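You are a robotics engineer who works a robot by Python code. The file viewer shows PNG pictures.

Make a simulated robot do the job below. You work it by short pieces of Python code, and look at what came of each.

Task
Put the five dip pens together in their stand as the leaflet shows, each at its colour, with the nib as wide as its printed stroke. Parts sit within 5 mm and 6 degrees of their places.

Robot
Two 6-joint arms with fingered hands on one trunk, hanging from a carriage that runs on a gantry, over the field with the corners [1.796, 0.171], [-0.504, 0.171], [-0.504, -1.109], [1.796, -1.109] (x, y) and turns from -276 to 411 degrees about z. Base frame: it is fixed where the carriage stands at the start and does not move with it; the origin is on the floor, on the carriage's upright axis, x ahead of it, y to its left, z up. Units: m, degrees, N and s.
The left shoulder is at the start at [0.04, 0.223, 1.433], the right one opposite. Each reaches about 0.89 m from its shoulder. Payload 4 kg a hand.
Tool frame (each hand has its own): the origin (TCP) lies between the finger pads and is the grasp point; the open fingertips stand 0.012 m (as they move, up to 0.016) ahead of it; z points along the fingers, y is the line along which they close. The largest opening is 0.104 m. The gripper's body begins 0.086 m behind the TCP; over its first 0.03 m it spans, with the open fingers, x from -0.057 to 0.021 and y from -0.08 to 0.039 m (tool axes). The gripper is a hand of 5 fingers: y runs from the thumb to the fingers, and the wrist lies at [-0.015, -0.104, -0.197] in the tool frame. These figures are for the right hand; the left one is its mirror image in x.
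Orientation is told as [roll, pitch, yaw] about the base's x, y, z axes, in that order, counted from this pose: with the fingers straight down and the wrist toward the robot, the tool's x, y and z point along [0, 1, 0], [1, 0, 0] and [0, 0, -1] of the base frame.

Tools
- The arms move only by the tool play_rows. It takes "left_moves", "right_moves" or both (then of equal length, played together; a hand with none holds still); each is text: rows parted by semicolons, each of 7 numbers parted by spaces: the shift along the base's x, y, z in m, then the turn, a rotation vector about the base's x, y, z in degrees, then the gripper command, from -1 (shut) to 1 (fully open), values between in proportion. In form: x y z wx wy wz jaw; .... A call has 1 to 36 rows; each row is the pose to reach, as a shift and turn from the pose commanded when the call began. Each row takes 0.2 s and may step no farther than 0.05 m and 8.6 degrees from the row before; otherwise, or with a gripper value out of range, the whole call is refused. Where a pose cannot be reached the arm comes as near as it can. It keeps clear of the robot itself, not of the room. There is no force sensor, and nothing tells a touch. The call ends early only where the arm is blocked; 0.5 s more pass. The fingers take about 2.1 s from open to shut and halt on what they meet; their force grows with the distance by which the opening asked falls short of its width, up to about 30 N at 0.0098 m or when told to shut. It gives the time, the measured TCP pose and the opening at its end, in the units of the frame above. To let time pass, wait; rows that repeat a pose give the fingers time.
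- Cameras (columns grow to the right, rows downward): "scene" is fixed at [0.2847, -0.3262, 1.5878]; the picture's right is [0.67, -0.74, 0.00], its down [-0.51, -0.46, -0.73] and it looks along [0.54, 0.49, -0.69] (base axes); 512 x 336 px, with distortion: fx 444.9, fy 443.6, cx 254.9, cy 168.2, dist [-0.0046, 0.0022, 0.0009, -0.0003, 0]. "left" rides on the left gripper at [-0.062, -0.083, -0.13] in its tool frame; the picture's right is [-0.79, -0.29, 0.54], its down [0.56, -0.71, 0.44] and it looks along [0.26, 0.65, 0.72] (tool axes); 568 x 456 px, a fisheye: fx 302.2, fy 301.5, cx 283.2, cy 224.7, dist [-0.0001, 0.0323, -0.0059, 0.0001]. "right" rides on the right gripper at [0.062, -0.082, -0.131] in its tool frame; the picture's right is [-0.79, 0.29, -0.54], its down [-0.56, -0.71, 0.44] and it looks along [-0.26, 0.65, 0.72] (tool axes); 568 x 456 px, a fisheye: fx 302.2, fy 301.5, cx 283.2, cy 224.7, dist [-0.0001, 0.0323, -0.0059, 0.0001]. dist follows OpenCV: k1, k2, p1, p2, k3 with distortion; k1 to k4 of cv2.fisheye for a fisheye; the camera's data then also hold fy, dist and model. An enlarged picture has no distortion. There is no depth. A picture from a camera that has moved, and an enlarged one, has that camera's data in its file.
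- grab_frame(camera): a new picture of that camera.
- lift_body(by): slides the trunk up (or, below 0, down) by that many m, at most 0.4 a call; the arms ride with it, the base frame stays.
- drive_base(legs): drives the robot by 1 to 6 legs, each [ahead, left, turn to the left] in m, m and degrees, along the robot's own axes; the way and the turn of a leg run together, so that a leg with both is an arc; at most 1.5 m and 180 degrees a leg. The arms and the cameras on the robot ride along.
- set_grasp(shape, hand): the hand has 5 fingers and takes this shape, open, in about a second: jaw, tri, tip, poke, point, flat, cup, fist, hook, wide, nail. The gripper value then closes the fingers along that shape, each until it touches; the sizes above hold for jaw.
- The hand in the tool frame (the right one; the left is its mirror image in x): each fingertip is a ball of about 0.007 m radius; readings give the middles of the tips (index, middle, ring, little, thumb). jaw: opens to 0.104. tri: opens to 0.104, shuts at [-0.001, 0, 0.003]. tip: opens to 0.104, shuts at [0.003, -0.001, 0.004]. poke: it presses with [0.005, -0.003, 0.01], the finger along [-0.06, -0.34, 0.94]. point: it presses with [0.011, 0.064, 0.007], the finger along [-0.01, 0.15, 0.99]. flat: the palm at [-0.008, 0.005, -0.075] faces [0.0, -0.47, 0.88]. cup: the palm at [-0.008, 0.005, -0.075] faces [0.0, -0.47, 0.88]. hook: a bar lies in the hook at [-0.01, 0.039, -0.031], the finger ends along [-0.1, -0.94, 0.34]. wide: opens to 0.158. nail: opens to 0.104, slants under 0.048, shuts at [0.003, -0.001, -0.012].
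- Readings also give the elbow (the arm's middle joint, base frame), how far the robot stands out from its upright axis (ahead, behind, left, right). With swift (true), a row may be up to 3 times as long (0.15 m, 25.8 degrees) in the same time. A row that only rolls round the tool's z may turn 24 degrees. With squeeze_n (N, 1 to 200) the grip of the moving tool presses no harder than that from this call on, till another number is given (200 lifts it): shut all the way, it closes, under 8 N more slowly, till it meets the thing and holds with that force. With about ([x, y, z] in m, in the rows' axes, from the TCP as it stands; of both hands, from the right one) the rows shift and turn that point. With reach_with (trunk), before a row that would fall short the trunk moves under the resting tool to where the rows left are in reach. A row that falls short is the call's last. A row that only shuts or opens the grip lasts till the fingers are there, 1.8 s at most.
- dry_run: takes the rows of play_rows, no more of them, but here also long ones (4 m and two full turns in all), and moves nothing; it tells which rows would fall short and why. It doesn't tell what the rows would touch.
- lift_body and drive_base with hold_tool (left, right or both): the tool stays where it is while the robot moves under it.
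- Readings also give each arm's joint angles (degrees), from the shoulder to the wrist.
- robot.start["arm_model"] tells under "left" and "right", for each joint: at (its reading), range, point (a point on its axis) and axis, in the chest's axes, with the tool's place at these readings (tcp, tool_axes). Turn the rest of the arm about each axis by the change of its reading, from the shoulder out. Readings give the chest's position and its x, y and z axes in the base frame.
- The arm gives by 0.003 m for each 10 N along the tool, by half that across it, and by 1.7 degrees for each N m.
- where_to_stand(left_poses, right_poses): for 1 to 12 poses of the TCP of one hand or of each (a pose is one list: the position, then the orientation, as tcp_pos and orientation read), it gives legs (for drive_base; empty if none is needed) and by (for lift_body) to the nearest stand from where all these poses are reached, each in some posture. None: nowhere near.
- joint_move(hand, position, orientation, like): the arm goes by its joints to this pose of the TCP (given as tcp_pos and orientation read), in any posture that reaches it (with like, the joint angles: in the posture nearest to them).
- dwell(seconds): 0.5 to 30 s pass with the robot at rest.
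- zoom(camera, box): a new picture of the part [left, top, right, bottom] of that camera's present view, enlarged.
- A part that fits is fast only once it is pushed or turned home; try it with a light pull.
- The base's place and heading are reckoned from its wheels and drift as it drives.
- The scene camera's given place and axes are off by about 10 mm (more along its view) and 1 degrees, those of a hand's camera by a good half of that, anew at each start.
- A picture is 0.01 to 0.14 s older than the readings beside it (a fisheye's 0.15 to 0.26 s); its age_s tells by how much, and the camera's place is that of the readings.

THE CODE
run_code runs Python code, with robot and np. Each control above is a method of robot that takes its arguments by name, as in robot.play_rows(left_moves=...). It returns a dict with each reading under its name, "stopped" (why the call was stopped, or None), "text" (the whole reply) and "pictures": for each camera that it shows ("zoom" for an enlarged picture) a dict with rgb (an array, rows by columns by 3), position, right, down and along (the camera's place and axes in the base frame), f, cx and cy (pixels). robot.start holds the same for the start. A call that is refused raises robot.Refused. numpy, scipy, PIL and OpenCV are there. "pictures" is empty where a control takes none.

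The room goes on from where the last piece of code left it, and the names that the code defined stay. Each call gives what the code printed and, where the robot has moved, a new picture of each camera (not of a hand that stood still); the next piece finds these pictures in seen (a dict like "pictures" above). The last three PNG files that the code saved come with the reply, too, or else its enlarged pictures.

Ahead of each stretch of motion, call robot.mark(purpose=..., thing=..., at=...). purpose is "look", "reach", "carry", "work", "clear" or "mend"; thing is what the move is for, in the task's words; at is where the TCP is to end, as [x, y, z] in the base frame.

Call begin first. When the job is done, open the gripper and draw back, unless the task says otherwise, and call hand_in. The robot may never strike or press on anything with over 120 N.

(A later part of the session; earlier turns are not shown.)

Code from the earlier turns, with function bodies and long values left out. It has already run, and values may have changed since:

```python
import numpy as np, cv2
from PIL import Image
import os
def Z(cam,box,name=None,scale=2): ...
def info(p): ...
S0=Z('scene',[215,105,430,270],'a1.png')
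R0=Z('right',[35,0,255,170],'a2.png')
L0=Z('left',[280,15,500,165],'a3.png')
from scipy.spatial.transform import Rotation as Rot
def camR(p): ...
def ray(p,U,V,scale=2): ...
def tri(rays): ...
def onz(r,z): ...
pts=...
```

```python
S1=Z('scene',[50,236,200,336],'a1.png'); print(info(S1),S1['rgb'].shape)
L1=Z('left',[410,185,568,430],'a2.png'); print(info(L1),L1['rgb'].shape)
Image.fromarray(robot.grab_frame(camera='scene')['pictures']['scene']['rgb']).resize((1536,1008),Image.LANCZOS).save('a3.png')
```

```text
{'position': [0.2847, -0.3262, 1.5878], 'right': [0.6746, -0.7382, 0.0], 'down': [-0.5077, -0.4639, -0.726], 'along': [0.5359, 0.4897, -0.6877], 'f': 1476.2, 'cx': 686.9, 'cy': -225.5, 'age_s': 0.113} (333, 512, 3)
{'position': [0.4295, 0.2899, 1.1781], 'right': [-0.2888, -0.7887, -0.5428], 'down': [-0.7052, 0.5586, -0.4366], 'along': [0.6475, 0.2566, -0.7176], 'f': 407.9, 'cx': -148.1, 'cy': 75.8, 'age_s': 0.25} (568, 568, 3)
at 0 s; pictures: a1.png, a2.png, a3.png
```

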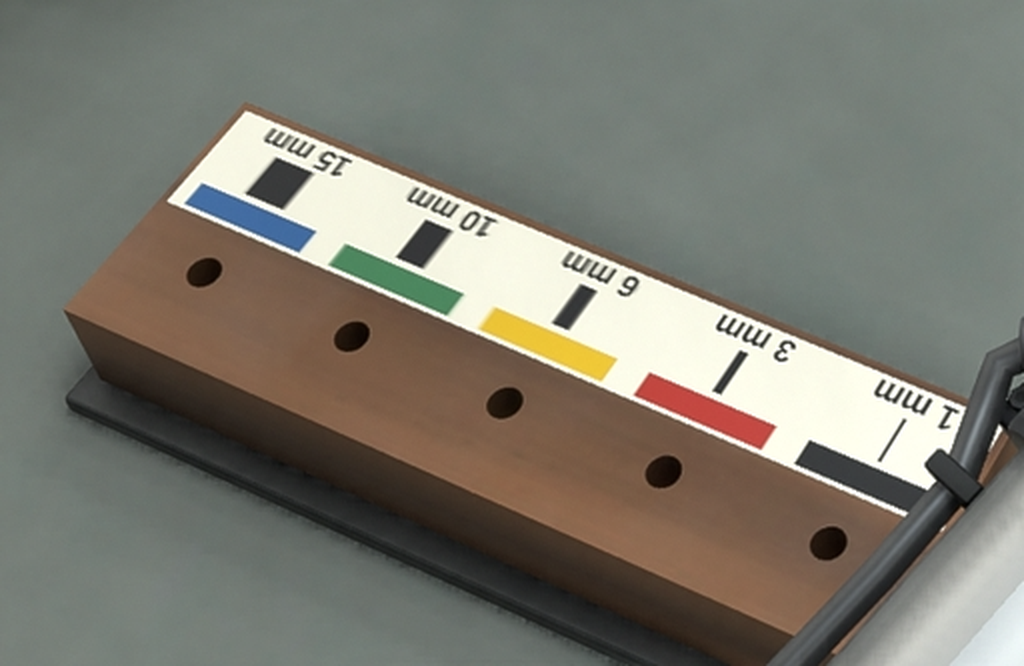

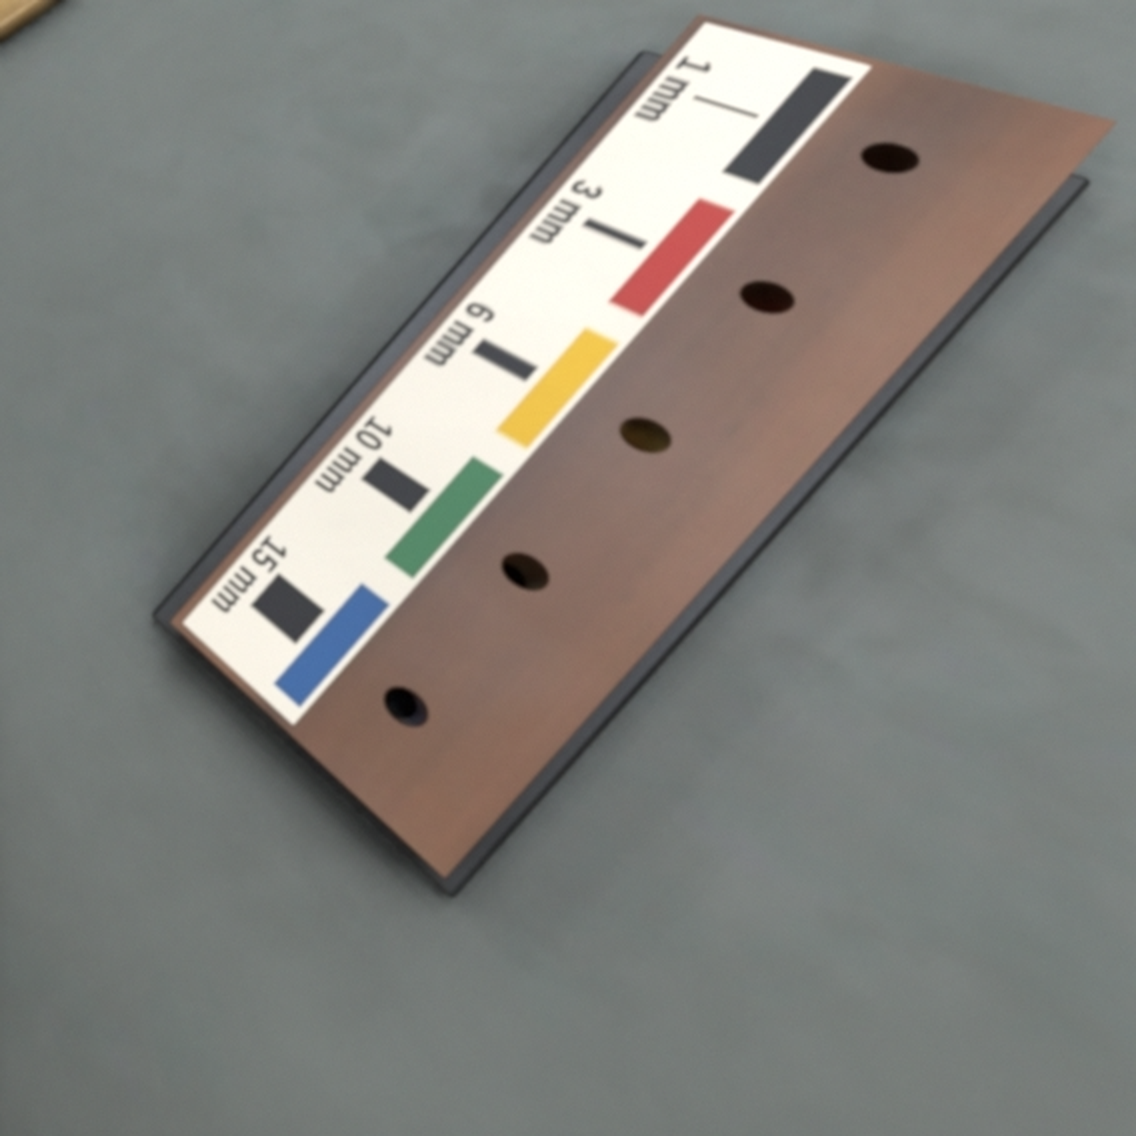

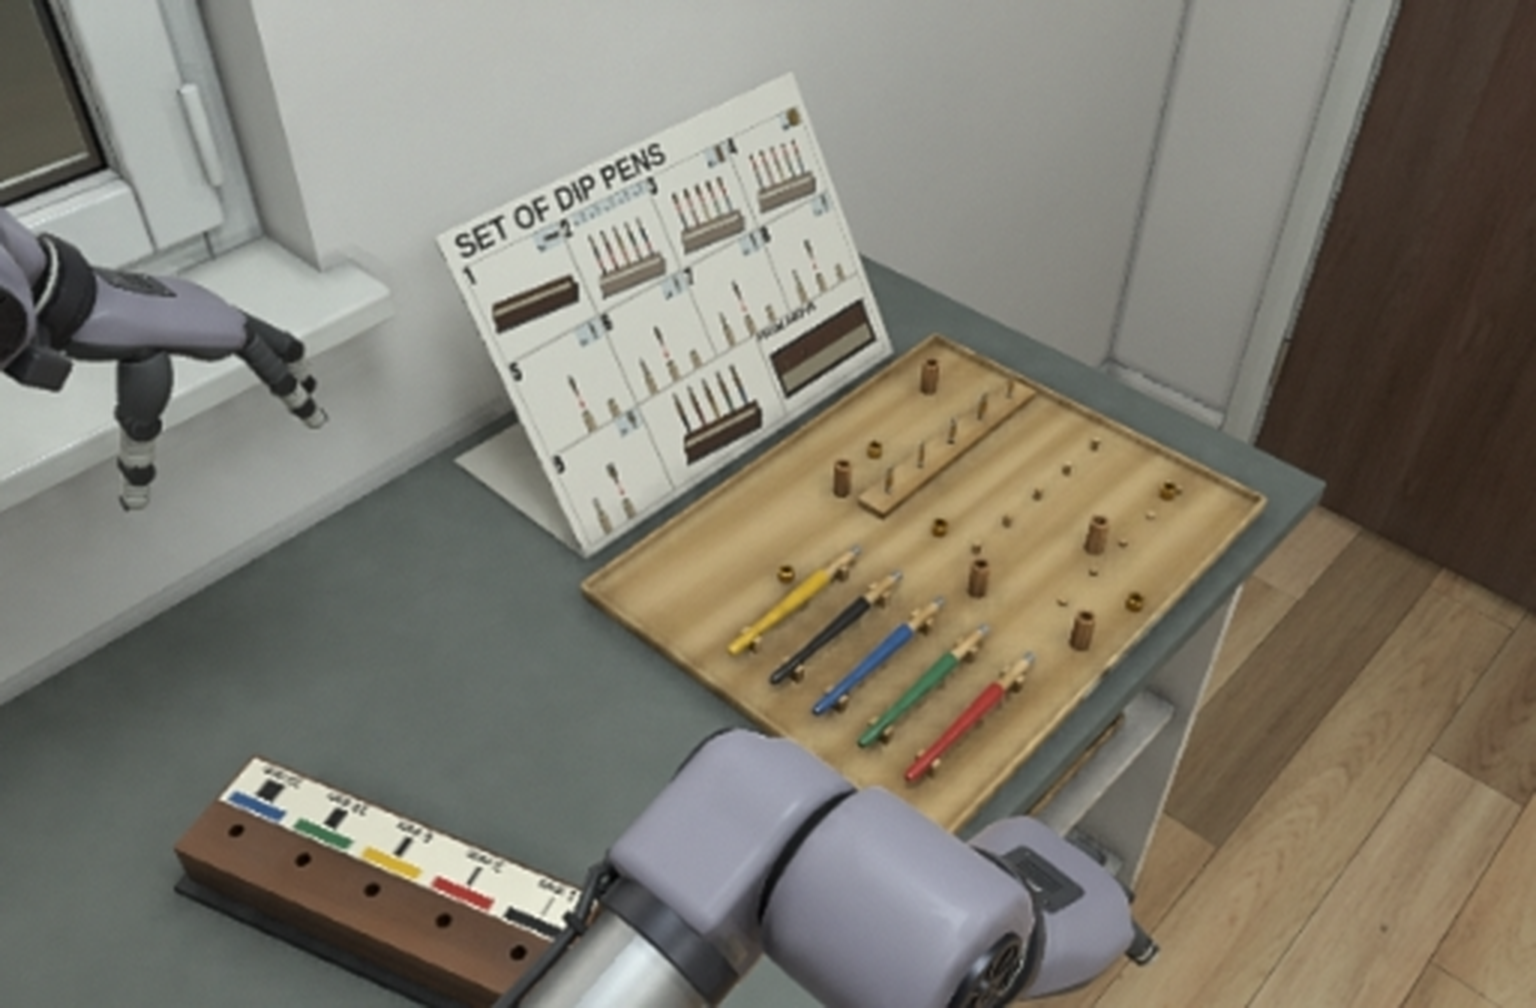

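```python
hp={'hB':[(204,272),(406,706)],'hG':[(351,336),(525,571)],'hY':[(504,402),(645,435)],'hR':[(663,471),(767,297)],'hK':[(828,543),(890,157)],
'c1':[(65,311),(445,876)],'c2':[(245,102),(172,622)],'b1':[(66,400),(452,893)]}
for k,v in hp.items():
    X,e=tri([ray(p,*uv) for p,uv in zip([S1,L1],v)])
    print(k,X,np.round(e,4))
SF=robot.start['pictures']['scene']
for n,uv in {'trayc1':(584,585),'trayc2':(934,336),'trayc3':(1264,497),'tablec':(1326,484),'tableback':(866,260),'leaf1':(586,557),'leaf2':(892,354),'leafback':(455,460),'wall':(0,706),'wall2':(440,432)}.items():
    print(n,onz(ray(SF,*uv,scale=3),0.745))
print(open('now.json').read()[:1500]); print(os.listdir('pics'))
```

```text
hB [0.4122 0.2785 0.8065] [0.0028 0.0028]
hG [0.4306 0.2267 0.8052] [0.0024 0.0024]
hY [0.449  0.1747 0.8043] [0.002 0.002]
hR [0.4674 0.1222 0.8037] [0.0016 0.0016]
hK [0.486  0.0696 0.8033] [0.0009 0.0009]
c1 [0.3764 0.2974 0.8072] [0.0029 0.0029]
c2 [0.4551 0.326  0.8048] [0.0036 0.0036]
b1 [0.3658 0.2997 0.7674] [0.0021 0.0021]
trayc1 [0.7619 0.3226 0.745 ]
trayc2 [1.2549 0.3186 0.745 ]
trayc3 [ 1.2608 -0.0583  0.745 ]
tablec [ 1.3162 -0.0926  0.745 ]
tableback [1.319  0.4641 0.745 ]
leaf1 [0.7858 0.3465 0.745 ]
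leaf2 [1.2001 0.3318 0.745 ]
leafback [0.7885 0.5351 0.745 ]
wall [0.3616 0.5662 0.745 ]
wall2 [0.8043 0.5788 0.745 ]
{"scene": "pics/001_scene", "right": "pics/001_right", "left": "pics/001_left"}
['011_zoom.png', '001_scene.png', '021_zoom.png', '001_right.png', '007_zoom.json', '012_zoom.json', '022_scene.json', '004_zoom.png', '013_zoom.json', '008_zoom.png', '000_scene.png', '003_zoom.json', '017_zoom.json', '005_zoom.png', '000_left.json', '001_right.json', '000_left.png', '015_zoom.json', '002_zoom.json', '018_zoom.png', '000_scene.json', '012_zoom.png', '011_zoom.json', '007_zoom.png', '010_zoom.json', '014_zoom.json', '008_zoom.json', '009_zoom.png', '000_right.png', '014_zoom.png', '020_zoom.png', '016_zoom.json', '001_left.png', '016_zoom.png', '001_left.json', '018_zoom.json', '020_zoom.json', '006_zoom.json', '006_zoom.png', '004_zoom.json', '021_zoom.json', '022_scene.png', '019_zoom.json', '010_zoom.png', '013_zoom.png', '003_zoom.png', '017_zoom.png', '009_zoom.json', '002_zoom.png', '019_zoom.png', '005_zoom.json', '015_zoom.png', '001_scene.json', '000_right.json']
at 0 s; pictures: none, as the robot has not moved
```

```python
import time
AM=robot.start['arm_model']
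R0T=np.array([[0,1,0],[1,0,0],[0,0,-1.]]).T
def ori2R(o): return Rot.from_euler('xyz',o,degrees=True).as_matrix()@R0T
def R2ori(R): return Rot.from_matrix(R@R0T.T).as_euler('xyz',degrees=True)
def Rz(a): return Rot.from_euler('z',a,degrees=True).as_matrix()
def Ry(a): return Rot.from_euler('y',a,degrees=True).as_matrix()
def Rx(a): return Rot.from_euler('x',a,degrees=True).as_matrix()
def skew(a): return np.array([[0,-a[2],a[1]],[a[2],0,-a[0]],[-a[1],a[0],0]])
IDX=[0,1,3,4,5,6]
class Arm:
    def __init__(s,h):
        m=AM[h]; s.q0=np.array(m['at'])[IDX]; s.rng=np.array(m['range'])[IDX]
        s.P=np.array(m['point'])[IDX]; A=np.array(m['axis'])[IDX]; s.A=A/np.linalg.norm(A,axis=1)[:,None]
        s.K=[skew(a) for a in s.A]; s.K2=[k@k for k in s.K]
        s.t=np.array(m['tcp']); u,_,vt=np.linalg.svd(np.array(m['tool_axes']).T); s.R=u@vt
    def fk(s,q,full=False):
        R=np.eye(3);t=np.zeros(3);Ps=[];As=[]
        d=np.radians(q-s.q0)
        for i in range(6):
            Ps.append(R@s.P[i]+t);As.append(R@s.A[i])
            Ri=np.eye(3)+np.sin(d[i])*s.K[i]+(1-np.cos(d[i]))*s.K2[i]
            t=t+R@(s.P[i]-Ri@s.P[i]);R=R@Ri
        if full: return R@s.t+t,R@s.R,np.array(Ps),np.array(As)
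        return R@s.t+t,R@s.R
    def ik(s,p,R,q,it=40):
        q=np.array(q,float)
        for _ in range(it):
            t,Rc,Ps,As=s.fk(q,True)
            e=np.r_[p-t,0.2*cv2.Rodrigues(R@Rc.T)[0].ravel()]
            if np.linalg.norm(e)<1e-4: break
            J=np.vstack([np.cross(As,t-Ps).T,0.2*As.T])
            dq=np.degrees(J.T@np.linalg.solve(J@J.T+1e-4*np.eye(6),e))
            m=np.abs(dq).max()
            if m>20:dq*=20/m
            q=np.clip(q+dq,s.rng[:,0],s.rng[:,1])
        t,Rc,Ps,As=s.fk(q,True)
        e=np.r_[p-t,0.2*cv2.Rodrigues(R@Rc.T)[0].ravel()]
        J=np.vstack([np.cross(As,t-Ps).T,0.2*As.T])
        return q,np.linalg.norm(e),np.linalg.svd(J)[1][-1],Ps
AL=Arm('left');AR=Arm('right')
def tochest(base,p,R):
    Rb=Rz(base[2]); return Rb.T@(np.array(p)-np.array([base[0],base[1],base[3]])),Rb.T@R
holes={'K':(0.486,0.070),'R':(0.467,0.122),'Y':(0.449,0.175),'G':(0.431,0.227),'B':(0.412,0.279)}
def pickR(t): return Ry(t)@ori2R([0,0,90])   # t>0: fingers point toward the tail (-x)
def insR(t,az):  # pen upright; az: azimuth of the fingers
    R=Ry(-90)@pickR(t); z=R[:,2]
    return Rz(az-np.degrees(np.arctan2(z[1],z[0])))@R
print(pickR(20),insR(20,180))
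def poses(t=20,az=170,yawp=110,yawq=160):
    L=[]
    for y in (0.165,-0.015): L.append(('hp',(0.872,y,0.776),pickR(t)))
    for k in 'KB':
        for z in (0.87,0.94): L.append(('hi'+k,(*holes[k],z),insR(t,az)))
    for p in [(1.165,0.272,0.785),(0.983,-0.027,0.785),(1.193,0.015,0.768),(0.87,0.196,0.768)]: L.append(('gp',p,ori2R([0,0,yawp])))
    for k in 'KB':
        for z in (0.91,0.99): L.append(('gi'+k,(*holes[k],z),ori2R([0,0,yawq])))
    for p in [(1.01,0.2,0.79),(1.205,0.2,0.79)]: L.append(('np',p,ori2R([0,0,90])))
    for k in 'KB':
        for z in (0.945,0.99): L.append(('ni'+k,(*holes[k],z),ori2R([0,0,199.5])))
    return L
def evalbase(base,L,verbose=False):
    worst=1e9
    for n,p,R in L:
        pc,Rc=tochest(base,p,R)
        q,e,sv,Ps=AL.ik(pc,Rc,AL.q0)
        mar=np.minimum(q-AL.rng[:,0],AL.rng[:,1]-q).min()
        sc=min(mar/20,sv/0.05) if e<1e-3 else -e*10
        worst=min(worst,sc)
        if verbose: print(n,np.round(p,3),np.round(q),round(e,4),round(sv,3),'elbow',np.round(Rz(base[2])@Ps[2]+[base[0],base[1],base[3]],2))
    return worst
t0=time.time()
print(evalbase((1.02,-0.24,90,1.35),poses(),True),time.time()-t0)
```

```text
[[-0.9397  0.     -0.342 ]
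 [ 0.      1.      0.    ]
 [ 0.342  -0.     -0.9397]] [[ 0.342  -0.     -0.9397]
 [-0.     -1.      0.    ]
 [-0.9397  0.     -0.342 ]]
hp [0.872 0.165 0.776] [-13. -23.  87. -55. -40.  10.] 0.0479 0.054 elbow [ 0.93 -0.24  1.03]
hp [ 0.872 -0.015  0.776] [-44. -23. 104. -60. -20.   7.] 0.0934 0.022 elbow [ 0.93 -0.4   1.1 ]
hiK [0.486 0.07  0.87 ] [   2.    9.   66.  -56. -106.  172.] 0.0856 0.095 elbow [ 0.74 -0.16  1.01]
hiK [0.486 0.07  0.94 ] [   0.   11.   81.  -57. -113.  172.] 0.045 0.111 elbow [ 0.73 -0.17  1.01]
hiB [0.412 0.279 0.87 ] [ 60.  12.   2. -71. -81. 172.] 0.2221 0.004 elbow [0.72 0.11 1.21]
hiB [0.412 0.279 0.94 ] [ 52.  13.   2. -61. -88. 172.] 0.1161 0.002 elbow [0.72 0.08 1.17]
gp [1.165 0.272 0.785] [ 16. -23.  41. -83. -52.  73.] 0.2669 0.06 elbow [ 0.93 -0.09  1.05]
gp [ 0.983 -0.027  0.785] [-47. -23. 109. -47. -16.  -6.] 0.2455 0.015 elbow [ 0.93 -0.41  1.11]
gp [1.193 0.015 0.768] [ -41.  -23.   80. -131.  -23.   83.] 0.3249 0.047 elbow [ 0.93 -0.39  1.09]
gp [0.87  0.196 0.768] [ -7. -23.  86. -41. -46.  30.] 0.0 0.065 elbow [ 0.93 -0.21  1.03]
giK [0.486 0.07  0.91 ] [-33.  54. 120.   7. -82. 102.] 0.0 0.034 elbow [ 0.52 -0.29  1.16]
giK [0.486 0.07  0.99 ] [ -26.   55.  130.   15. -102.   99.] 0.0493 0.019 elbow [ 0.52 -0.26  1.16]
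giB [0.412 0.279 0.91 ] [ 22.  30.  69.  -5. -75.  63.] 0.0 0.091 elbow [ 0.63 -0.06  1.08]
giB [0.412 0.279 0.99 ] [ 23.  34.  80.  -1. -87.  60.] 0.0 0.085 elbow [ 0.6  -0.06  1.1 ]
np [1.01 0.2  0.79] [ -7. -23.  86. -43. -43.   4.] 0.1687 0.061 elbow [ 0.93 -0.21  1.03]
np [1.205 0.2   0.79 ] [ -6. -23.  69. -80. -40.  29.] 0.3728 0.055 elbow [ 0.93 -0.2   1.03]
niK [0.486 0.07  0.945] [ -11.   41.  115.    7. -115.  115.] 0.0127 0.045 elbow [ 0.57 -0.22  1.09]
niK [0.486 0.07  0.99 ] [ -12.   50.  122.   18. -115.  122.] 0.0411 0.028 elbow [ 0.53 -0.22  1.13]
niB [0.412 0.279 0.945] [ 38.  25.  51. -18. -94.  92.] 0.0 0.067 elbow [0.65 0.02 1.12]
niB [0.412 0.279 0.99 ] [  39.   26.   57.  -17. -101.   89.] 0.0 0.073 elbow [0.65 0.02 1.13]
-3.727701831940371 0.26349878311157227
at 0 s; pictures: none, as the robot has not moved
```

```python
def bfk(s,Q):
    N=len(Q);R=np.tile(np.eye(3),(N,1,1));t=np.zeros((N,3));Ps=[];As=[]
    D=np.radians(Q-s.q0)
    for i in range(6):
        Ps.append(R@s.P[i]+t);As.append(R@s.A[i])
        Ri=np.eye(3)+np.sin(D[:,i])[:,None,None]*s.K[i]+(1-np.cos(D[:,i]))[:,None,None]*s.K2[i]
        t=t+np.einsum('nij,nj->ni',R,s.P[i]-Ri@s.P[i]);R=R@Ri
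    return R@s.t+t,R@s.R,np.stack(Ps,1),np.stack(As,1)
def bik(s,P,Rt,Q,it=30):
    Q=Q.copy()
    for k in range(it+1):
        t,Rc,Ps,As=bfk(s,Q)
        e=np.c_[P-t,0.2*Rot.from_matrix(Rt@Rc.transpose(0,2,1)).as_rotvec()]
        J=np.concatenate([np.cross(As,t[:,None]-Ps),0.2*As],2).transpose(0,2,1)
        if k==it:break
        dq=np.degrees(np.einsum('nji,nj->ni',J,np.linalg.solve(J@J.transpose(0,2,1)+1e-4*np.eye(6),e[...,None])[...,0]))
        m=np.abs(dq).max(1,keepdims=True);dq*=np.minimum(1,25/np.maximum(m,1e-9))
        Q=np.clip(Q+dq,s.rng[:,0],s.rng[:,1])
    return Q,np.linalg.norm(e,axis=1),np.linalg.svd(J,compute_uv=False)[:,-1],Ps
def bscore(arm,bases,L):
    P=[];R=[]
    for b in bases:
        Rb=Rz(b[2]);o=np.array([b[0],b[1],b[3]])
        for n,p,Rr in L: P.append(Rb.T@(np.array(p)-o));R.append(Rb.T@Rr)
    P=np.array(P);R=np.array(R)
    Q,e,sv,Ps=bik(arm,P,R,np.tile(arm.q0,(len(P),1)),it=22)
    mar=np.minimum(Q-arm.rng[:,0],arm.rng[:,1]-Q).min(1)
    sc=np.where(e<2e-3,np.minimum(mar/20,sv/0.05),-e*10)
    return sc.reshape(len(bases),len(L))
rng=np.random.default_rng(0)
def rb(N): return np.c_[rng.uniform(0.3,1.4,N),rng.uniform(-0.6,0.17,N),rng.uniform(0,170,N),rng.uniform(1.15,1.54,N)]
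B=rb(2500)
t0=time.time()
Lnib=[('np',p,ori2R([0,0,90])) for p in [(1.01,0.2,0.79),(1.205,0.2,0.79),(1.205,0.2,0.84)]]+[('ni'+k,(*holes[k],z),ori2R([0,0,199.5])) for k in 'KB' for z in (0.945,0.99)]
sc=bscore(AL,B,Lnib).min(1)
for i in np.argsort(-sc)[:8]: print('L nib',B[i],round(sc[i],2))
sc=bscore(AR,B,Lnib).min(1)
for i in np.argsort(-sc)[:8]: print('R nib',B[i],round(sc[i],2))
Lnib2=[('np',p,ori2R([0,0,-90])) for p in [(1.01,0.2,0.79),(1.205,0.2,0.79),(1.205,0.2,0.84)]]+[('ni'+k,(*holes[k],z),ori2R([0,0,19.5])) for k in 'KB' for z in (0.945,0.99)]
sc=bscore(AL,B,Lnib2).min(1)
for i in np.argsort(-sc)[:4]: print('L nib2',B[i],round(sc[i],2))
print(time.time()-t0)
```

```text
L nib [ 1.0333 -0.466  71.5123  1.2065] -0.76
L nib [ 0.8259 -0.5619 50.8299  1.2172] -0.81
L nib [ 1.0456 -0.4446 70.3711  1.3287] -0.91
L nib [ 1.1499 -0.2416 78.4302  1.4971] -0.91
L nib [ 1.0985 -0.4165 75.9875  1.2778] -0.98
L nib [ 1.0742 -0.3573 79.7792  1.4096] -0.98
L nib [ 0.992  -0.5198 66.2528  1.2064] -1.01
L nib [ 1.2209 -0.2067 79.4401  1.4716] -1.16
R nib [  0.6185  -0.3618 128.9006   1.3539] 0.02
R nib [  0.6118  -0.3941 120.4676   1.3771] -0.21
R nib [  0.6067  -0.3679 128.8971   1.3299] -0.39
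R nib [  0.5891  -0.4266 123.4083   1.3455] -0.46
R nib [  0.6744  -0.3417 123.8329   1.3393] -0.49
R nib [  0.8956  -0.2688 139.3238   1.4576] -0.58
R nib [  1.0137  -0.0508 169.1126   1.4813] -0.61
R nib [  0.6581  -0.3834 114.6909   1.4348] -0.63
L nib2 [ 1.0554 -0.3513 82.832   1.2089] -1.21
L nib2 [ 0.9346 -0.2895 65.5731  1.4176] -1.52
L nib2 [ 1.0923 -0.367  83.9068  1.1772] -1.55
L nib2 [ 0.9684 -0.3316 64.8301  1.4852] -1.6
5.175277233123779
at 0 s; pictures: none, as the robot has not moved
```

```python
def seeds(arm):
    q=arm.q0.copy(); q[:3]=[20,20,80]
    S=[]
    for a,b in [(0,-70),(90,-70),(-90,-70),(0,70),(120,70),(-120,70)]:
        s=q.copy(); s[3]=a;s[4]=b;s[5]=0;S.append(s)
    return S
def bscore(arm,bases,L,ns=3):
    P=[];R=[]
    LP=np.array([l[1] for l in L],float);LR=np.array([l[2] for l in L])
    for b in bases:
        Rb=Rz(b[2]);o=np.array([b[0],b[1],b[3]])
        P.append((LP-o)@Rb);R.append(Rb.T@LR)
    P=np.concatenate(P);R=np.concatenate(R)
    best=np.full(len(P),-99.)
    for s in seeds(arm)[:ns]:
        Q,e,sv,Ps=bik(arm,P,R,np.tile(s,(len(P),1)),it=18)
        mar=np.minimum(Q-arm.rng[:,0],arm.rng[:,1]-Q).min(1)
        sc=np.where(e<2e-3,np.minimum(mar/15,sv/0.04),-e*10)
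        best=np.maximum(best,sc)
    return best.reshape(len(bases),len(L))
def optbase(f,N=500,iters=4,lo=(0.3,-0.7,-30,1.15),hi=(1.5,0.17,200,1.54)):
    lo=np.array(lo);hi=np.array(hi)
    B=rng.uniform(lo,hi,(N,4));S=f(B)
    sig=(hi-lo)*0.06
    for it in range(iters):
        top=np.argsort(-S)[:10]
        C=np.clip(np.repeat(B[top],15,0)+rng.normal(size=(150,4))*sig,lo,hi)
        B=np.r_[B[top],C];S=np.r_[S[top],f(C)];sig*=0.65
    o=np.argsort(-S);return B[o],S[o]
def nibf(arm,yaw,tilts=(0,)):
    def f(B):
        out=[]
        for t in tilts:
            Rp=ori2R([0,0,yaw])@Ry(t)
            L=[('np',p,Rp) for p in [(1.01,0.2,0.79),(1.205,0.2,0.79),(1.205,0.2,0.83)]]+[('ni',(*holes[k],z),Rz(109.5)@Rp) for k in 'KB' for z in (0.945,0.98)]
            out.append(bscore(arm,B,L).min(1))
        return np.max(out,0)
    return f
t0=time.time()
for nm,arm in (('L',AL),('R',AR)):
    for yaw in (90,-90):
        for t in (-25,0,25):
            B,S=optbase(nibf(arm,yaw,(t,)))
            print(nm,yaw,t,B[0],round(S[0],2),round(time.time()-t0))
```

```text
L 90 -25 [  1.2915   0.17   118.2909   1.4712] 0.67 2
L 90 0 [ 1.2041  0.0526 95.18    1.54  ] 0.14 3
L 90 25 [ 1.0663 -0.2051 61.7918  1.4866] -0.54 5
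L -90 -25 [ 1.0377 -0.2553 70.9412  1.3169] -1.12 7
L -90 0 [ 1.0354 -0.2559 75.885   1.39  ] -0.86 9
L -90 25 [ 1.0742 -0.3071 86.9772  1.3158] -0.67 10
R 90 -25 [  1.0817  -0.1416 187.192    1.5335] 0.95 12
R 90 0 [  1.0105  -0.226  200.       1.54  ] 0.4 14
R 90 25 [  0.9941  -0.0092 180.7552   1.5101] 0.46 16
R -90 -25 [  0.9628  -0.0312 168.7348   1.4638] -0.82 17
R -90 0 [  0.7799  -0.3533 145.7192   1.3887] -0.51 19
R -90 25 [  0.8609  -0.2517 171.2884   1.4823] 0.24 21
at 0 s; pictures: none, as the robot has not moved
```

```python
lo=(0.6,-0.6,60,1.25);hi=(1.5,0.17,280,1.54)
t0=time.time()
for t in (-35,-20,-10,0,10):
    B,S=optbase(nibf(AR,90,(t,)),N=600,iters=6,lo=lo,hi=hi)
    print('R nib',t,B[0],round(S[0],2),B[5],round(S[5],2))
def holdf(arm,yaw,t,azs=(140,160,180,200,220,240)):
    Rp=Ry(t)@ori2R([0,0,yaw])
    def ins(az):
        R=Ry(-90)@Rp; z=R[:,2]
        return Rz(az-np.degrees(np.arctan2(z[1],z[0])))@R
    def f(B):
        L=[('hp',(0.872,y,z),Rp) for y in (0.165,-0.015) for z in (0.776,)]
        s=bscore(arm,B,L,6).min(1)
        for k in 'KB':
            L=[('hi',(*holes[k],z),ins(az)) for az in azs for z in (0.87,0.93)]
            s=np.minimum(s,bscore(arm,B,L,3).reshape(len(B),len(azs),2).min(2).max(1))
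        return s
    return f
for nm,arm,yaw in (('L',AL,90),('R',AR,-90),('R',AR,90)):
    for t in (0,25,45):
        B,S=optbase(holdf(arm,yaw,t),N=300,iters=4,lo=(0.5,-0.6,40,1.15),hi=hi)
        print(nm,'hold',yaw,t,B[0],round(S[0],2),B[5],round(S[5],2),round(time.time()-t0))
```

```text
R nib -35 [  0.9765  -0.285  171.1786   1.5109] 1.05 [  0.9909  -0.2692 173.3045   1.5137] 1.02
R nib -20 [  0.9292  -0.2659 166.3511   1.5396] 0.92 [  0.9343  -0.2678 167.397    1.54  ] 0.9
R nib -10 [  1.0812  -0.0683 185.4619   1.5385] 0.72 [  1.0838  -0.0714 187.6971   1.54  ] 0.71
R nib 0 [  1.0188  -0.0517 201.8542   1.54  ] 0.49 [  1.0142  -0.0657 202.8859   1.5397] 0.48
R nib 10 [  1.0805  -0.021  191.5661   1.5319] 0.43 [  1.0709  -0.0331 189.4987   1.532 ] 0.39
L hold 90 0 [  1.1492   0.0891 147.5772   1.2631] 1.14 [  1.1612   0.1555 154.7941   1.2713] 1.08 19
L hold 90 25 [ 1.0852  0.0576 83.4682  1.5234] 1.17 [ 1.1057  0.1173 76.0069  1.5029] 1.09 29
L hold 90 45 [ 1.1203  0.1518 85.0939  1.4701] 0.83 [ 1.1373 -0.0119 63.0723  1.5158] 0.77 39
R hold -90 0 [  0.8376  -0.2448 151.5281   1.3293] 1.35 [  0.8474  -0.2628 155.0691   1.3311] 1.34 48
R hold -90 25 [  0.5041  -0.0868 110.4687   1.4651] 1.58 [  0.5056  -0.141  112.8567   1.4391] 1.51 54
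R hold -90 45 [  0.7691  -0.2864 142.6414   1.4019] 1.41 [  0.7483  -0.2531 143.8275   1.4241] 1.33 62
R hold 90 0 [  1.0882  -0.1274 219.4758   1.4104] 1.03 [  1.1017  -0.0773 224.9797   1.4253] 0.96 69
R hold 90 25 [  0.7663  -0.3641 121.8838   1.2851] 1.13 [  0.826   -0.3634 131.5389   1.2958] 1.1 75
R hold 90 45 [  0.6013  -0.1798 117.4868   1.4588] 1.39 [  0.6918  -0.1682 131.5024   1.4788] 1.36 81
at 0 s; pictures: none, as the robot has not moved
```

```python
o,d=ray(SF,437,236,3); print('leaflet top-left',o+d*(0.786-o[0])/d[0])
o,d=ray(SF,793,72,3); print('leaflet top-right',o+d*(1.2-o[0])/d[0])
for uv in [(392,292),(392,320),(0,480),(320,268)]:
    o,d=ray(SF,*uv,3); print('sill',[np.round(o+d*(y-o[1])/d[1],3) for y in (0.5,0.53,0.57)])
roundpts=[(1.165,0.272,0.785),(0.989,0.236,0.785),(0.972,0.069,0.785),(1.088,0.026,0.785),(0.983,-0.027,0.785),(1.05,0.247,0.768),(0.87,0.196,0.768),(1.007,0.137,0.768),(1.193,0.015,0.768),(1.05,-0.038,0.768)]
def roundf(arm,t,yaws=(0,30,60,90,120,150,180,210,240,270,300,330)):
    def f(B,det=False):
        out=[]
        for p in [roundpts[i] for i in (0,4,6,8,9)]:
            L=[('gp',p,ori2R([0,0,y])@Ry(t)) for y in yaws]
            out.append(bscore(arm,B,L,2).max(1))
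        for k in 'KB':
            ys=(120,140,160,180,200)
            L=[('gi',(*holes[k],z),ori2R([0,0,y])@Ry(t)) for y in ys for z in (0.91,0.98)]
            out.append(bscore(arm,B,L,2).reshape(len(B),-1,2).min(2).max(1))
        return np.array(out).T if det else np.min(out,0)
    return f
t0=time.time()
lo=(0.7,-0.5,120,1.3);hi=(1.25,0.1,220,1.54)
for t in (0,-20):
    B,S=optbase(roundf(AR,t),N=200,iters=4,lo=lo,hi=hi)
    print('round',t,B[0],round(S[0],2),B[5],round(S[5],2),round(time.time()-t0))
for tn in (-20,-30):
    fs=[roundf(AR,0),nibf(AR,90,(tn,)),holdf(AR,-90,20)]
    B,S=optbase(lambda B:np.min([f(B) for f in fs],0),N=200,iters=4,lo=lo,hi=hi)
    print('all',tn,B[0],round(S[0],2),[f(B[:1]) for f in fs],B[5],round(S[5],2),round(time.time()-t0))
```

```text
leaflet top-left [0.786  0.486  1.0135]
leaflet top-right [1.2    0.4747 1.0091]
sill [array([0.744, 0.5  , 0.975]), array([0.761, 0.53 , 0.953]), array([0.783, 0.57 , 0.923])]
sill [array([0.738, 0.5  , 0.951]), array([0.755, 0.53 , 0.928]), array([0.777, 0.57 , 0.897])]
sill [array([0.427, 0.5  , 0.984]), array([0.432, 0.53 , 0.962]), array([0.439, 0.57 , 0.933])]
sill [array([0.689, 0.5  , 1.024]), array([0.704, 0.53 , 1.004]), array([0.724, 0.57 , 0.977])]
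round 0 [  1.086   -0.1619 217.5187   1.54  ] 1.09 [  0.9666  -0.1905 170.6076   1.5164] 1.07 12
round -20 [  0.8212  -0.3698 154.6585   1.466 ] 1.49 [  0.8069  -0.3574 155.6628   1.4695] 1.47 22
all -20 [  0.9376  -0.105  188.0101   1.5223] 0.33 [array([0.7341]), array([0.3284]), array([0.5693])] [  0.9425  -0.1056 187.8616   1.5209] 0.31 45
all -30 [  0.9684  -0.1156 202.4763   1.5263] 0.59 [array([0.6952]), array([0.5869]), array([0.645])] [  0.9569  -0.1055 201.1977   1.5293] 0.57 69
at 0 s; pictures: none, as the robot has not moved
```

```python
def withz(f,zs):
    def g(B):
        out=[]
        for z in zs:
            C=B.copy();C[:,3]=z;out.append(f(C))
        return np.max(out,0)
    return g
t0=time.time()
fs=[withz(roundf(AR,0),(1.52,)),withz(nibf(AR,90,(-25,)),(1.46,1.52)),withz(holdf(AR,-90,20,azs=(120,140,160,180,200)),(1.25,1.33,1.42))]
B,S=optbase(lambda B:np.min([f(B) for f in fs],0),N=150,iters=5,lo=(0.8,-0.4,140,1.3),hi=(1.1,-0.05,200,1.54))
for i in (0,3,8): print(B[i],round(S[i],2),[f(B[i:i+1]) for f in fs])
print(time.time()-t0)
```

```text
[  0.8436  -0.3039 154.7282   1.3515] 0.66 [array([0.6699]), array([0.6636]), array([0.6613])]
[  0.8436  -0.3049 154.8642   1.3511] 0.66 [array([0.6692]), array([0.6831]), array([0.6564])]
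[  0.8438  -0.3015 155.3397   1.3483] 0.65 [array([0.6714]), array([0.6736]), array([0.6549])]
44.258748054504395
at 0 s; pictures: none, as the robot has not moved
```

```python
def allik(arm,base,p,R):
    pc,Rc=tochest(base,p,R)
    S=np.array(seeds(arm)); S2=S.copy();S2[:,5]=120;S3=S.copy();S3[:,5]=-120;S=np.r_[S,S2,S3]
    Q,e,sv,Ps=bik(arm,np.tile(pc,(len(S),1)),np.tile(Rc,(len(S),1,1)),S,it=40)
    out=[]
    for q,ee,s,P in zip(Q,e,sv,Ps):
        if ee<1e-3 and not any(np.abs(q-o[0]).max()<2 for o in out):
            W=P@Rz(base[2]).T+[base[0],base[1],base[3]]
            out.append((q,s,W))
    return out
def show(arm,base,L):
    for n,p,R in L:
        o=allik(arm,base,p,R)
        if not o: print(n,np.round(p,3),'none')
        for q,s,W in o: print(n,np.round(p,3),np.round(q),round(s,3),'elb',np.round(W[2],2),'w',np.round(W[4],2))
def HR(t): return Ry(t)@ori2R([0,0,-90])
def HI(t,az):
    R=Ry(-90)@HR(t); z=R[:,2]
    return Rz(az-np.degrees(np.arctan2(z[1],z[0])))@R
for base in [(0.844,-0.304,155,1.33),(0.80,-0.25,148,1.36)]:
    print(base)
    show(AR,base,[('hp',(0.872,y,0.776),HR(20)) for y in (0.165,-0.015)]+[('hi%s%d'%(k,az),(*holes[k],0.87),HI(20,az)) for k in 'KB' for az in (120,150,180)])
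base=(0.93,-0.266,166,1.52);print(base)
Rp=ori2R([0,0,90])@Ry(-25)
show(AR,base,[('np',p,Rp) for p in [(1.01,0.2,0.79),(1.205,0.2,0.79)]]+[('ni',(*holes[k],z),Rz(109.5)@Rp) for k in 'KB' for z in (0.945,0.98)])
```

```text
(0.844, -0.304, 155, 1.33)
hp [0.872 0.165 0.776] [ -46.   68.  102.  112.  -53. -143.] 0.051 elb [1.1  0.17 1.22] w [0.93 0.27 0.97]
hp [0.872 0.165 0.776] [-42.  57.  79. -68.  64.  16.] 0.063 elb [1.12 0.13 1.17] w [0.93 0.27 0.97]
hp [ 0.872 -0.015  0.776] [ -56.   41.  127.   70.  -55. -120.] 0.06 elb [1.18 0.04 1.16] w [0.93 0.09 0.97]
hp [ 0.872 -0.015  0.776] [-53.  44. 103. -90.  52.  33.] 0.069 elb [1.17 0.06 1.16] w [0.93 0.09 0.97]
hiK120 [0.486 0.07  0.87 ] none
hiK150 [0.486 0.07  0.87 ] none
hiK180 [0.486 0.07  0.87 ] [-19.  -0. 109. 140.  21. -60.] 0.045 elb [ 0.98 -0.12  0.99] w [ 0.68 -0.03  0.92]
hiB120 [0.412 0.279 0.87 ] [33. -6. 48. 99. 76. -7.] 0.042 elb [ 0.7  -0.03  1.06] w [0.42 0.06 0.92]
hiB120 [0.412 0.279 0.87 ] [  38.   -7.   15.  -88.  -74. -158.] 0.025 elb [ 0.67 -0.02  1.08] w [0.42 0.06 0.92]
hiB150 [0.412 0.279 0.87 ] [ 13.   4.  79. 118.  46. -31.] 0.059 elb [ 0.82 -0.02  1.  ] w [0.52 0.09 0.92]
hiB180 [0.412 0.279 0.87 ] [  8.  21.  76. 163.  14. -63.] 0.031 elb [0.88 0.06 1.02] w [0.6  0.17 0.92]
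hiB180 [0.412 0.279 0.87 ] [   9.   16.   60. -110.   -6. -154.] 0.013 elb [0.87 0.03 1.01] w [0.6  0.17 0.92]
(0.8, -0.25, 148, 1.36)
hp [0.872 0.165 0.776] [ -40.   53.  104.   92.  -64. -139.] 0.072 elb [1.12 0.13 1.18] w [0.93 0.27 0.97]
hp [0.872 0.165 0.776] [-37.  49.  79. -82.  69.  16.] 0.08 elb [1.12 0.12 1.16] w [0.93 0.27 0.97]
hp [ 0.872 -0.015  0.776] [ -53.   25.  123.   60.  -69. -131.] 0.071 elb [ 1.16 -0.04  1.15] w [0.93 0.09 0.97]
hp [ 0.872 -0.015  0.776] [ -51.   34.  101. -102.   60.   28.] 0.077 elb [1.16 0.01 1.16] w [0.93 0.09 0.97]
hiK120 [0.486 0.07  0.87 ] none
hiK150 [0.486 0.07  0.87 ] none
hiK180 [0.486 0.07  0.87 ] [-25. -10. 105. 137.   7. -68.] 0.023 elb [ 0.95 -0.15  1.04] w [ 0.68 -0.03  0.92]
hiK180 [0.486 0.07  0.87 ] [ -24.   -9.   90. -148.  -10. -141.] 0.031 elb [ 0.95 -0.14  1.04] w [ 0.68 -0.03  0.92]
hiB120 [0.412 0.279 0.87 ] [ 27. -15.  50.  89.  74.  -4.] 0.042 elb [ 0.69 -0.02  1.08] w [0.42 0.06 0.92]
hiB120 [0.412 0.279 0.87 ] [  32.  -14.   17.  -97.  -76. -155.] 0.028 elb [ 0.67 -0.    1.09] w [0.42 0.06 0.92]
hiB150 [0.412 0.279 0.87 ] [  7.  -7.  80. 105.  40. -28.] 0.049 elb [ 0.8  -0.04  1.02] w [0.52 0.09 0.92]
hiB150 [0.412 0.279 0.87 ] [   9.   -7.   55. -104.  -40. -171.] 0.054 elb [ 0.79 -0.03  1.03] w [0.52 0.09 0.92]
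hiB180 [0.412 0.279 0.87 ] [  4.  12.  78. 164.   9. -73.] 0.022 elb [0.88 0.05 1.03] w [0.6  0.17 0.92]
hiB180 [0.412 0.279 0.87 ] [   5.   10.   65. -138.   -4. -133.] 0.014 elb [0.87 0.04 1.02] w [0.6  0.17 0.92]
(0.93, -0.266, 166, 1.52)
np [1.01 0.2  0.79] [-31.  10.  66. -39. -58. 100.] 0.08 elb [ 1.11 -0.02  1.22] w [0.94 0.1  0.98]
np [1.01 0.2  0.79] [-32.  24.  79. 159.  66. -91.] 0.1 elb [1.12 0.06 1.24] w [0.94 0.1  0.98]
np [1.205 0.2   0.79 ] [-46.  16.  53. -51. -38. 126.] 0.05 elb [ 1.18 -0.    1.27] w [1.14 0.1  0.98]
np [1.205 0.2   0.79 ] [-47.  27.  69. 154.  46. -74.] 0.077 elb [1.18 0.06 1.29] w [1.14 0.1  0.98]
ni [0.486 0.07  0.945] [  2. -10.  85.  -6. -43. -43.] 0.075 elb [ 0.89 -0.09  1.18] w [0.61 0.04 1.13]
ni [0.486 0.07  0.98 ] [  1. -11.  92.  -7. -50. -44.] 0.083 elb [ 0.89 -0.09  1.18] w [0.61 0.04 1.17]
ni [0.412 0.279 0.945] [ 29.  12.  48.  26. -36. -59.] 0.059 elb [0.78 0.08 1.24] w [0.53 0.25 1.13]
ni [0.412 0.279 0.945] [  31.   21.   29. -123.   28.   90.] 0.032 elb [0.79 0.12 1.26] w [0.53 0.25 1.13]
ni [0.412 0.279 0.98 ] [ 26.  13.  59.  23. -43. -54.] 0.072 elb [0.79 0.08 1.23] w [0.53 0.25 1.17]
ni [0.412 0.279 0.98 ] [  27.   23.   43. -132.   35.  104.] 0.046 elb [0.81 0.13 1.25] w [0.53 0.25 1.17]
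at 0 s; pictures: none, as the robot has not moved
```

```python
# keep the start views for calibration
robot.mark(purpose='reach',thing='blue pen holder',at=[0.872,0.075,0.776])
r=robot.set_grasp(shape='tri',hand='right')
print(r['text'])
```

```text
clock: 0.9
left_tcp_pos: [0.515, 0.3535, 1.0483]
left_orientation: [0.0, 0.0, 0.1]
left_gripper_width: 0.1037
left_shape: jaw
left_fingertips: [[-0.0116, 0.0582, 0.0025], [0.0101, 0.0588, 0.0046], [0.0308, 0.0591, -0.0008], [0.0555, 0.0554, -0.0175], [0.0, -0.0593, 0.0021]]
left_joint angles: [9.0, 18.5, 0.0, 111.4, 16.4, -82.5, 6.7]
left_elbow: [0.1206, 0.3341, 1.1146]
right_tcp_pos: [0.5934, -0.1894, 0.9762]
right_orientation: [0.0, 0.0, 0.0]
right_gripper_width: 0.1034
right_shape: tri
right_fingertips: [[0.0104, 0.0581, 0.0028], [-0.01, 0.0596, 0.0048], [-0.0257, -0.0073, -0.0512], [-0.0414, -0.0104, -0.0562], [0.0009, -0.0596, 0.0024]]
right_joint angles: [19.5, -11.7, 0.0, 84.6, -12.1, -67.3, 1.2]
right_elbow: [0.1824, -0.1506, 1.1269]
trunk travel left (down, up): [-0.686, 0.114]
robot x, y, heading: [-0.0027, -0.0017, -0.1]
stands out: [0.669, 0.094, 0.415, 0.289]
chest position: [0.0006, 0.0001, 1.4332]
chest axes: [[1.0, 0.0, 0.0], [0.0, 1.0, 0.0], [0.0, 0.0, 1.0]]
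at 1 s; pictures: scene
```

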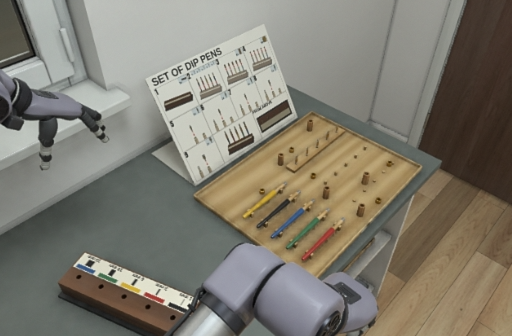

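```python
def sscore(arm,B,L,seed):
    P=[];R=[]
    LP=np.array([l[1] for l in L],float);LR=np.array([l[2] for l in L])
    for b in B:
        Rb=Rz(b[2]);o=np.array([b[0],b[1],b[3]])
        P.append((LP-o)@Rb);R.append(Rb.T@LR)
    P=np.concatenate(P);R=np.concatenate(R)
    Q,e,sv,Ps=bik(arm,P,R,np.tile(np.array(seed,float),(len(P),1)),it=20)
    mar=np.minimum(Q-arm.rng[:,0],arm.rng[:,1]-Q).min(1)
    sc=np.where(e<2e-3,np.minimum(mar/15,sv/0.04),-e*10)
    sc=np.where(np.sign(Q[:,4])==np.sign(seed[4]),sc,np.minimum(sc,-0.1))
    return sc.reshape(len(B),len(L))
def holdf2(t,sp,si,azs=(110,125,140,155,170,185)):
    def f(B,det=False):
        L=[('hp',(0.872,y,z),HR(t)) for y in (0.165,-0.015) for z in (0.776,0.85)]
        s=[sscore(AR,B,L,sp).min(1)];best=[]
        for k in 'KYB':
            L=[('hi',(*holes[k],z),HI(t,az)) for az in azs for z in (0.86,0.93)]
            a=sscore(AR,B,L,si).reshape(len(B),len(azs),2).min(2)
            s.append(a.max(1));best.append(a[0])
        if det: return np.array(s)[:,0],np.round(best,2)
        return np.min(s,0)
    return f
for nm,sp,si in [('A',(-42,57,79,-68,64,16),(13,4,79,118,46,-31)),('B',(-46,68,102,112,-53,-143),(9,-7,55,-104,-40,-160))]:
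    for t in (15,25):
        f=holdf2(t,sp,si)
        B,S=optbase(f,N=400,iters=6,lo=(0.72,-0.5,110,1.25),hi=(1.1,0.0,200,1.54))
        print(nm,t,B[0],round(S[0],2));print(*f(B[:1],True))
```

```text
A 15 [  1.0998  -0.0758 192.3564   1.3854] 0.93
[0.9307 0.933  1.2362 0.9414] [[-1.09 -1.03 -0.56 -0.04  0.58  0.93]
 [-1.08 -0.74 -0.39  0.33  1.24  1.16]
 [-1.19 -0.8  -0.45 -0.09  0.94  0.93]]
A 25 [  0.967   -0.2558 162.1568   1.3514] 1.1
[1.1199 1.1042 1.3029 1.1405] [[-0.46 -0.64 -0.69 -0.36  0.3   1.1 ]
 [-0.51 -0.08  0.55  0.88  1.3   0.39]
 [-0.87 -0.41 -0.03  1.14  1.09 -0.24]]
B 15 [  0.9075  -0.2034 165.1452   1.4239] 0.94
[0.9407 0.9827 0.9423 0.9448] [[-2.86 -1.92 -0.14  0.09  0.45  0.98]
 [-3.07 -2.3  -0.47  0.68  0.83  0.94]
 [-3.64 -3.03 -0.84  0.03  0.94  0.62]]
B 25 [  0.9099  -0.1509 173.2539   1.4943] 0.8
[0.7965 0.8037 0.8051 0.7981] [[-3.1  -2.67 -2.05 -0.18  0.39  0.8 ]
 [-3.25 -2.48 -2.09  0.27  0.45  0.81]
 [-3.7  -3.29 -2.57 -1.08  0.48  0.8 ]]
at 1 s; pictures: none, as the robot has not moved
```

```python
def nibf2(t):
    Rp=ori2R([0,0,90])@Ry(t)
    def f(B):
        a=sscore(AR,B,[('np',p,Rp) for p in [(1.01,0.2,0.79),(1.01,0.2,0.84),(1.205,0.2,0.79),(1.205,0.2,0.83)]],(-35,12,62,-45,-50,110)).min(1)
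        b=sscore(AR,B,[('ni',(*holes[k],z),Rz(109.5)@Rp) for k in 'KB' for z in (0.945,0.98)],(12,0,70,10,-43,-50)).min(1)
        return np.minimum(a,b)
    return f
def roundf2(t,yp=(60,75,90,105,120,135,150,165,180),yi=(120,135,150,165,180,195,210)):
    def f(B,det=False):
        out=[];D=[]
        for p in roundpts:
            L=[('gp',p,ori2R([0,0,y])@Ry(t)) for y in yp]
            a=sscore(AR,B,L,(-35,12,72,-25,-50,40));out.append(a.max(1));D.append(a[0])
        for k in 'KYB':
            L=[('gi',(*holes[k],z),ori2R([0,0,y])@Ry(t)) for y in yi for z in (0.91,0.98)]
            a=sscore(AR,B,L,(12,0,70,10,-60,-20)).reshape(len(B),-1,2).min(2);out.append(a.max(1));D.append(a[0])
        if det:
            for d in D: print(np.round(d,2))
        return np.min(out,0)
    return f
fs=[withz(holdf2(15,(-46,68,102,112,-53,-143),(9,-7,55,-104,-40,-160),azs=(160,170,180,190)),(1.433,)),withz(nibf2(-25),(1.5,1.53)),withz(roundf2(0),(1.5,1.53))]
B,S=optbase(lambda B:np.min([f(B) for f in fs],0),N=200,iters=5,lo=(0.85,-0.32,150,1.3),hi=(1.05,-0.1,190,1.54))
for i in (0,3,8): print(B[i],round(S[i],2),[f(B[i:i+1]) for f in fs])
b=B[:1].copy();b[0,3]=1.52
roundf2(0)(b,True)
```

```text
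[  0.9447  -0.1839 177.6086   1.5051] -0.1 [array([0.3222]), array([0.5808]), array([-0.1])]
[  0.9125  -0.257  171.7529   1.4458] -0.1 [array([0.5081]), array([0.7239]), array([-0.1])]
[  0.9091  -0.1709 167.9648   1.4395] -0.1 [array([0.7943]), array([-0.0785]), array([-0.1])]
[ 0.17 -0.42 -0.99 -1.4  -1.63 -1.72 -0.1  -0.28 -0.38]
[ 1.71  1.53  1.25  0.99  0.42 -0.33 -0.83 -0.1  -0.1 ]
[ 0.61  0.66  0.78  0.98  1.15  0.86  0.33 -0.23 -0.1 ]
[ 0.14  0.   -0.1  -0.2  -0.27 -0.33 -0.38 -0.38 -0.1 ]
[-0.04  0.05  0.19  0.37  0.6   0.77  0.57  0.14 -0.1 ]
[ 1.27  1.08  0.51 -0.2  -0.67 -1.03 -1.27 -0.1  -0.1 ]
[ 1.56  1.56  1.54  1.21  0.91  0.7   0.26 -0.18 -0.1 ]
[ 1.19  1.24  1.13  0.78  0.28 -0.15 -0.46 -0.1  -0.1 ]
[-0.88 -1.04 -1.15 -1.2  -1.21 -1.03 -0.76 -0.77 -0.15]
[-0.11 -0.11 -0.13 -0.13 -0.13 -0.12 -0.12 -0.14 -0.1 ]
[0.41 0.5  0.65 0.88 1.16 1.48 1.75]
[1.38 1.53 1.71 1.9  1.98 1.98 1.96]
[1.63 1.66 1.66 1.64 1.52 1.27 0.57]
at 1 s; pictures: none, as the robot has not moved
```

```python
yp=tuple(range(0,211,15))
for t in (0,-15):
    f=roundf2(t,yp=yp)
    B,S=optbase(f,N=200,iters=5,lo=(0.75,-0.5,120,1.35),hi=(1.2,0.0,220,1.54))
    print('round',t,B[0],round(S[0],2),B[6],round(S[6],2))
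    fs=[f,nibf2(-25)]
    B,S=optbase(lambda B:np.min([f(B) for f in fs],0),N=200,iters=5,lo=(0.75,-0.5,120,1.35),hi=(1.2,0.0,220,1.54))
    print('round+nib',t,B[0],round(S[0],2),[f(B[:1]) for f in fs])
    f(B[:1],True)
```

```text
round 0 [  0.7978  -0.3774 141.3586   1.4055] 1.18 [  0.7944  -0.3756 141.7152   1.4071] 1.16
round+nib 0 [  0.7758  -0.4011 141.7048   1.4216] 0.88 [array([0.9672]), array([0.8762])]
[ 0.23  1.13  1.49  1.42  0.96  0.41  0.25 -0.1  -0.45 -0.85 -1.24 -1.56 -1.87 -2.12 -2.25]
[ 1.77  2.11  2.37  2.41  2.06  1.6   1.09  0.65  0.54  0.43  0.87  0.94  0.37 -0.28 -0.5 ]
[ 1.32  1.81  2.23  1.95  1.67  1.43  1.16  0.6   0.24 -0.07  0.34  0.37  0.83  1.23  1.53]
[ 1.25  1.29  1.07  0.84  0.63  0.45  0.32 -0.15 -0.22 -0.1  -0.1  -0.1   0.74  1.01  1.23]
[ 1.41  1.82  1.58  1.32  1.08  0.85  0.67  0.53  0.44 -0.33 -0.1   0.1   0.44  0.74  0.97]
[ 1.35  1.8   2.16  2.1   1.65  1.11  0.52  0.36  0.28  0.76  0.   -0.45 -0.74 -0.97 -1.12]
[1.68 2.04 2.45 2.45 2.24 1.92 1.57 1.25 1.08 0.96 0.89 1.05 1.27 1.19 0.87]
[ 1.86  2.33  2.53  2.27  1.94  1.45  0.86  0.18 -0.16  0.25  0.53  1.03  1.26  1.17  1.03]
[ 0.99  0.82  0.65  0.5   0.39 -0.27 -1.1  -0.1  -0.1  -0.1  -0.1  -0.1  -0.1   0.27  0.27]
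[ 1.35  1.38  1.16  0.94  0.74  0.56  0.42  0.34 -0.34 -0.1  -0.1  -0.1   0.59  0.74  0.91]
[0.14 0.39 0.7  1.04 1.35 1.59 1.19]
[1.01 1.23 1.48 1.71 1.89 1.81 1.18]
[ 0.84  0.97  0.58 -0.09 -0.3  -0.53 -0.75]
round -15 [  0.9331  -0.2801 168.768    1.5001] 1.14 [  0.9306  -0.2891 174.2769   1.5049] 1.09
round+nib -15 [  0.886   -0.2891 163.6932   1.5262] 0.91 [array([0.9519]), array([0.9107])]
[-0.22  0.01  1.12  1.57  1.34  0.78  0.45 -0.82 -1.34 -1.45 -0.35 -0.57 -0.75 -0.85 -0.97]
[ 1.17  1.59  1.96  2.25  2.21  1.88  1.46  1.01  0.68  0.66 -0.49 -0.1  -0.1  -0.1  -0.1 ]
[ 1.15  1.81  1.82  1.65  1.54  1.5   1.54  1.34  1.11  0.99  0.99  0.57 -0.1  -0.1  -0.1 ]
[ 1.13  1.67  1.69  1.58  1.45  1.32  1.19  1.09  1.02  0.76  0.31  0.   -0.5  -0.1  -0.1 ]
[ 0.94  1.29  1.09  0.94  0.85  0.84  0.9   1.05  1.27  1.22  1.14  0.75 -0.44 -0.1  -0.1 ]
[ 0.    1.01  1.52  1.88  1.83  1.44  0.99  0.67  0.2  -0.63 -0.1  -0.1  -0.24 -0.34 -0.45]
[ 0.71  1.15  1.52  1.83  2.01  1.95  1.68  1.32  0.94  0.61  0.51 -0.14 -0.1  -0.1  -0.1 ]
[ 1.57  2.09  2.35  2.2   2.1   1.77  1.41  1.1   0.93  0.92  0.14 -0.1  -0.1  -0.1  -0.1 ]
[ 1.39  1.49  1.43  1.36  1.29  0.89  0.18 -0.22 -0.43 -0.55 -0.46 -0.33 -0.98 -0.32 -0.35]
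[ 0.98  1.37  1.18  1.05  0.98  1.    1.09  1.25  1.29  1.17  0.84  0.15 -0.57 -0.1  -0.1 ]
[0.4  0.43 0.51 0.66 0.89 1.2  1.54]
[1.19 1.27 1.39 1.51 1.71 1.86 1.87]
[-1.54 -0.69  0.38  0.89  0.95  0.35 -0.2 ]
at 1 s; pictures: none, as the robot has not moved
```

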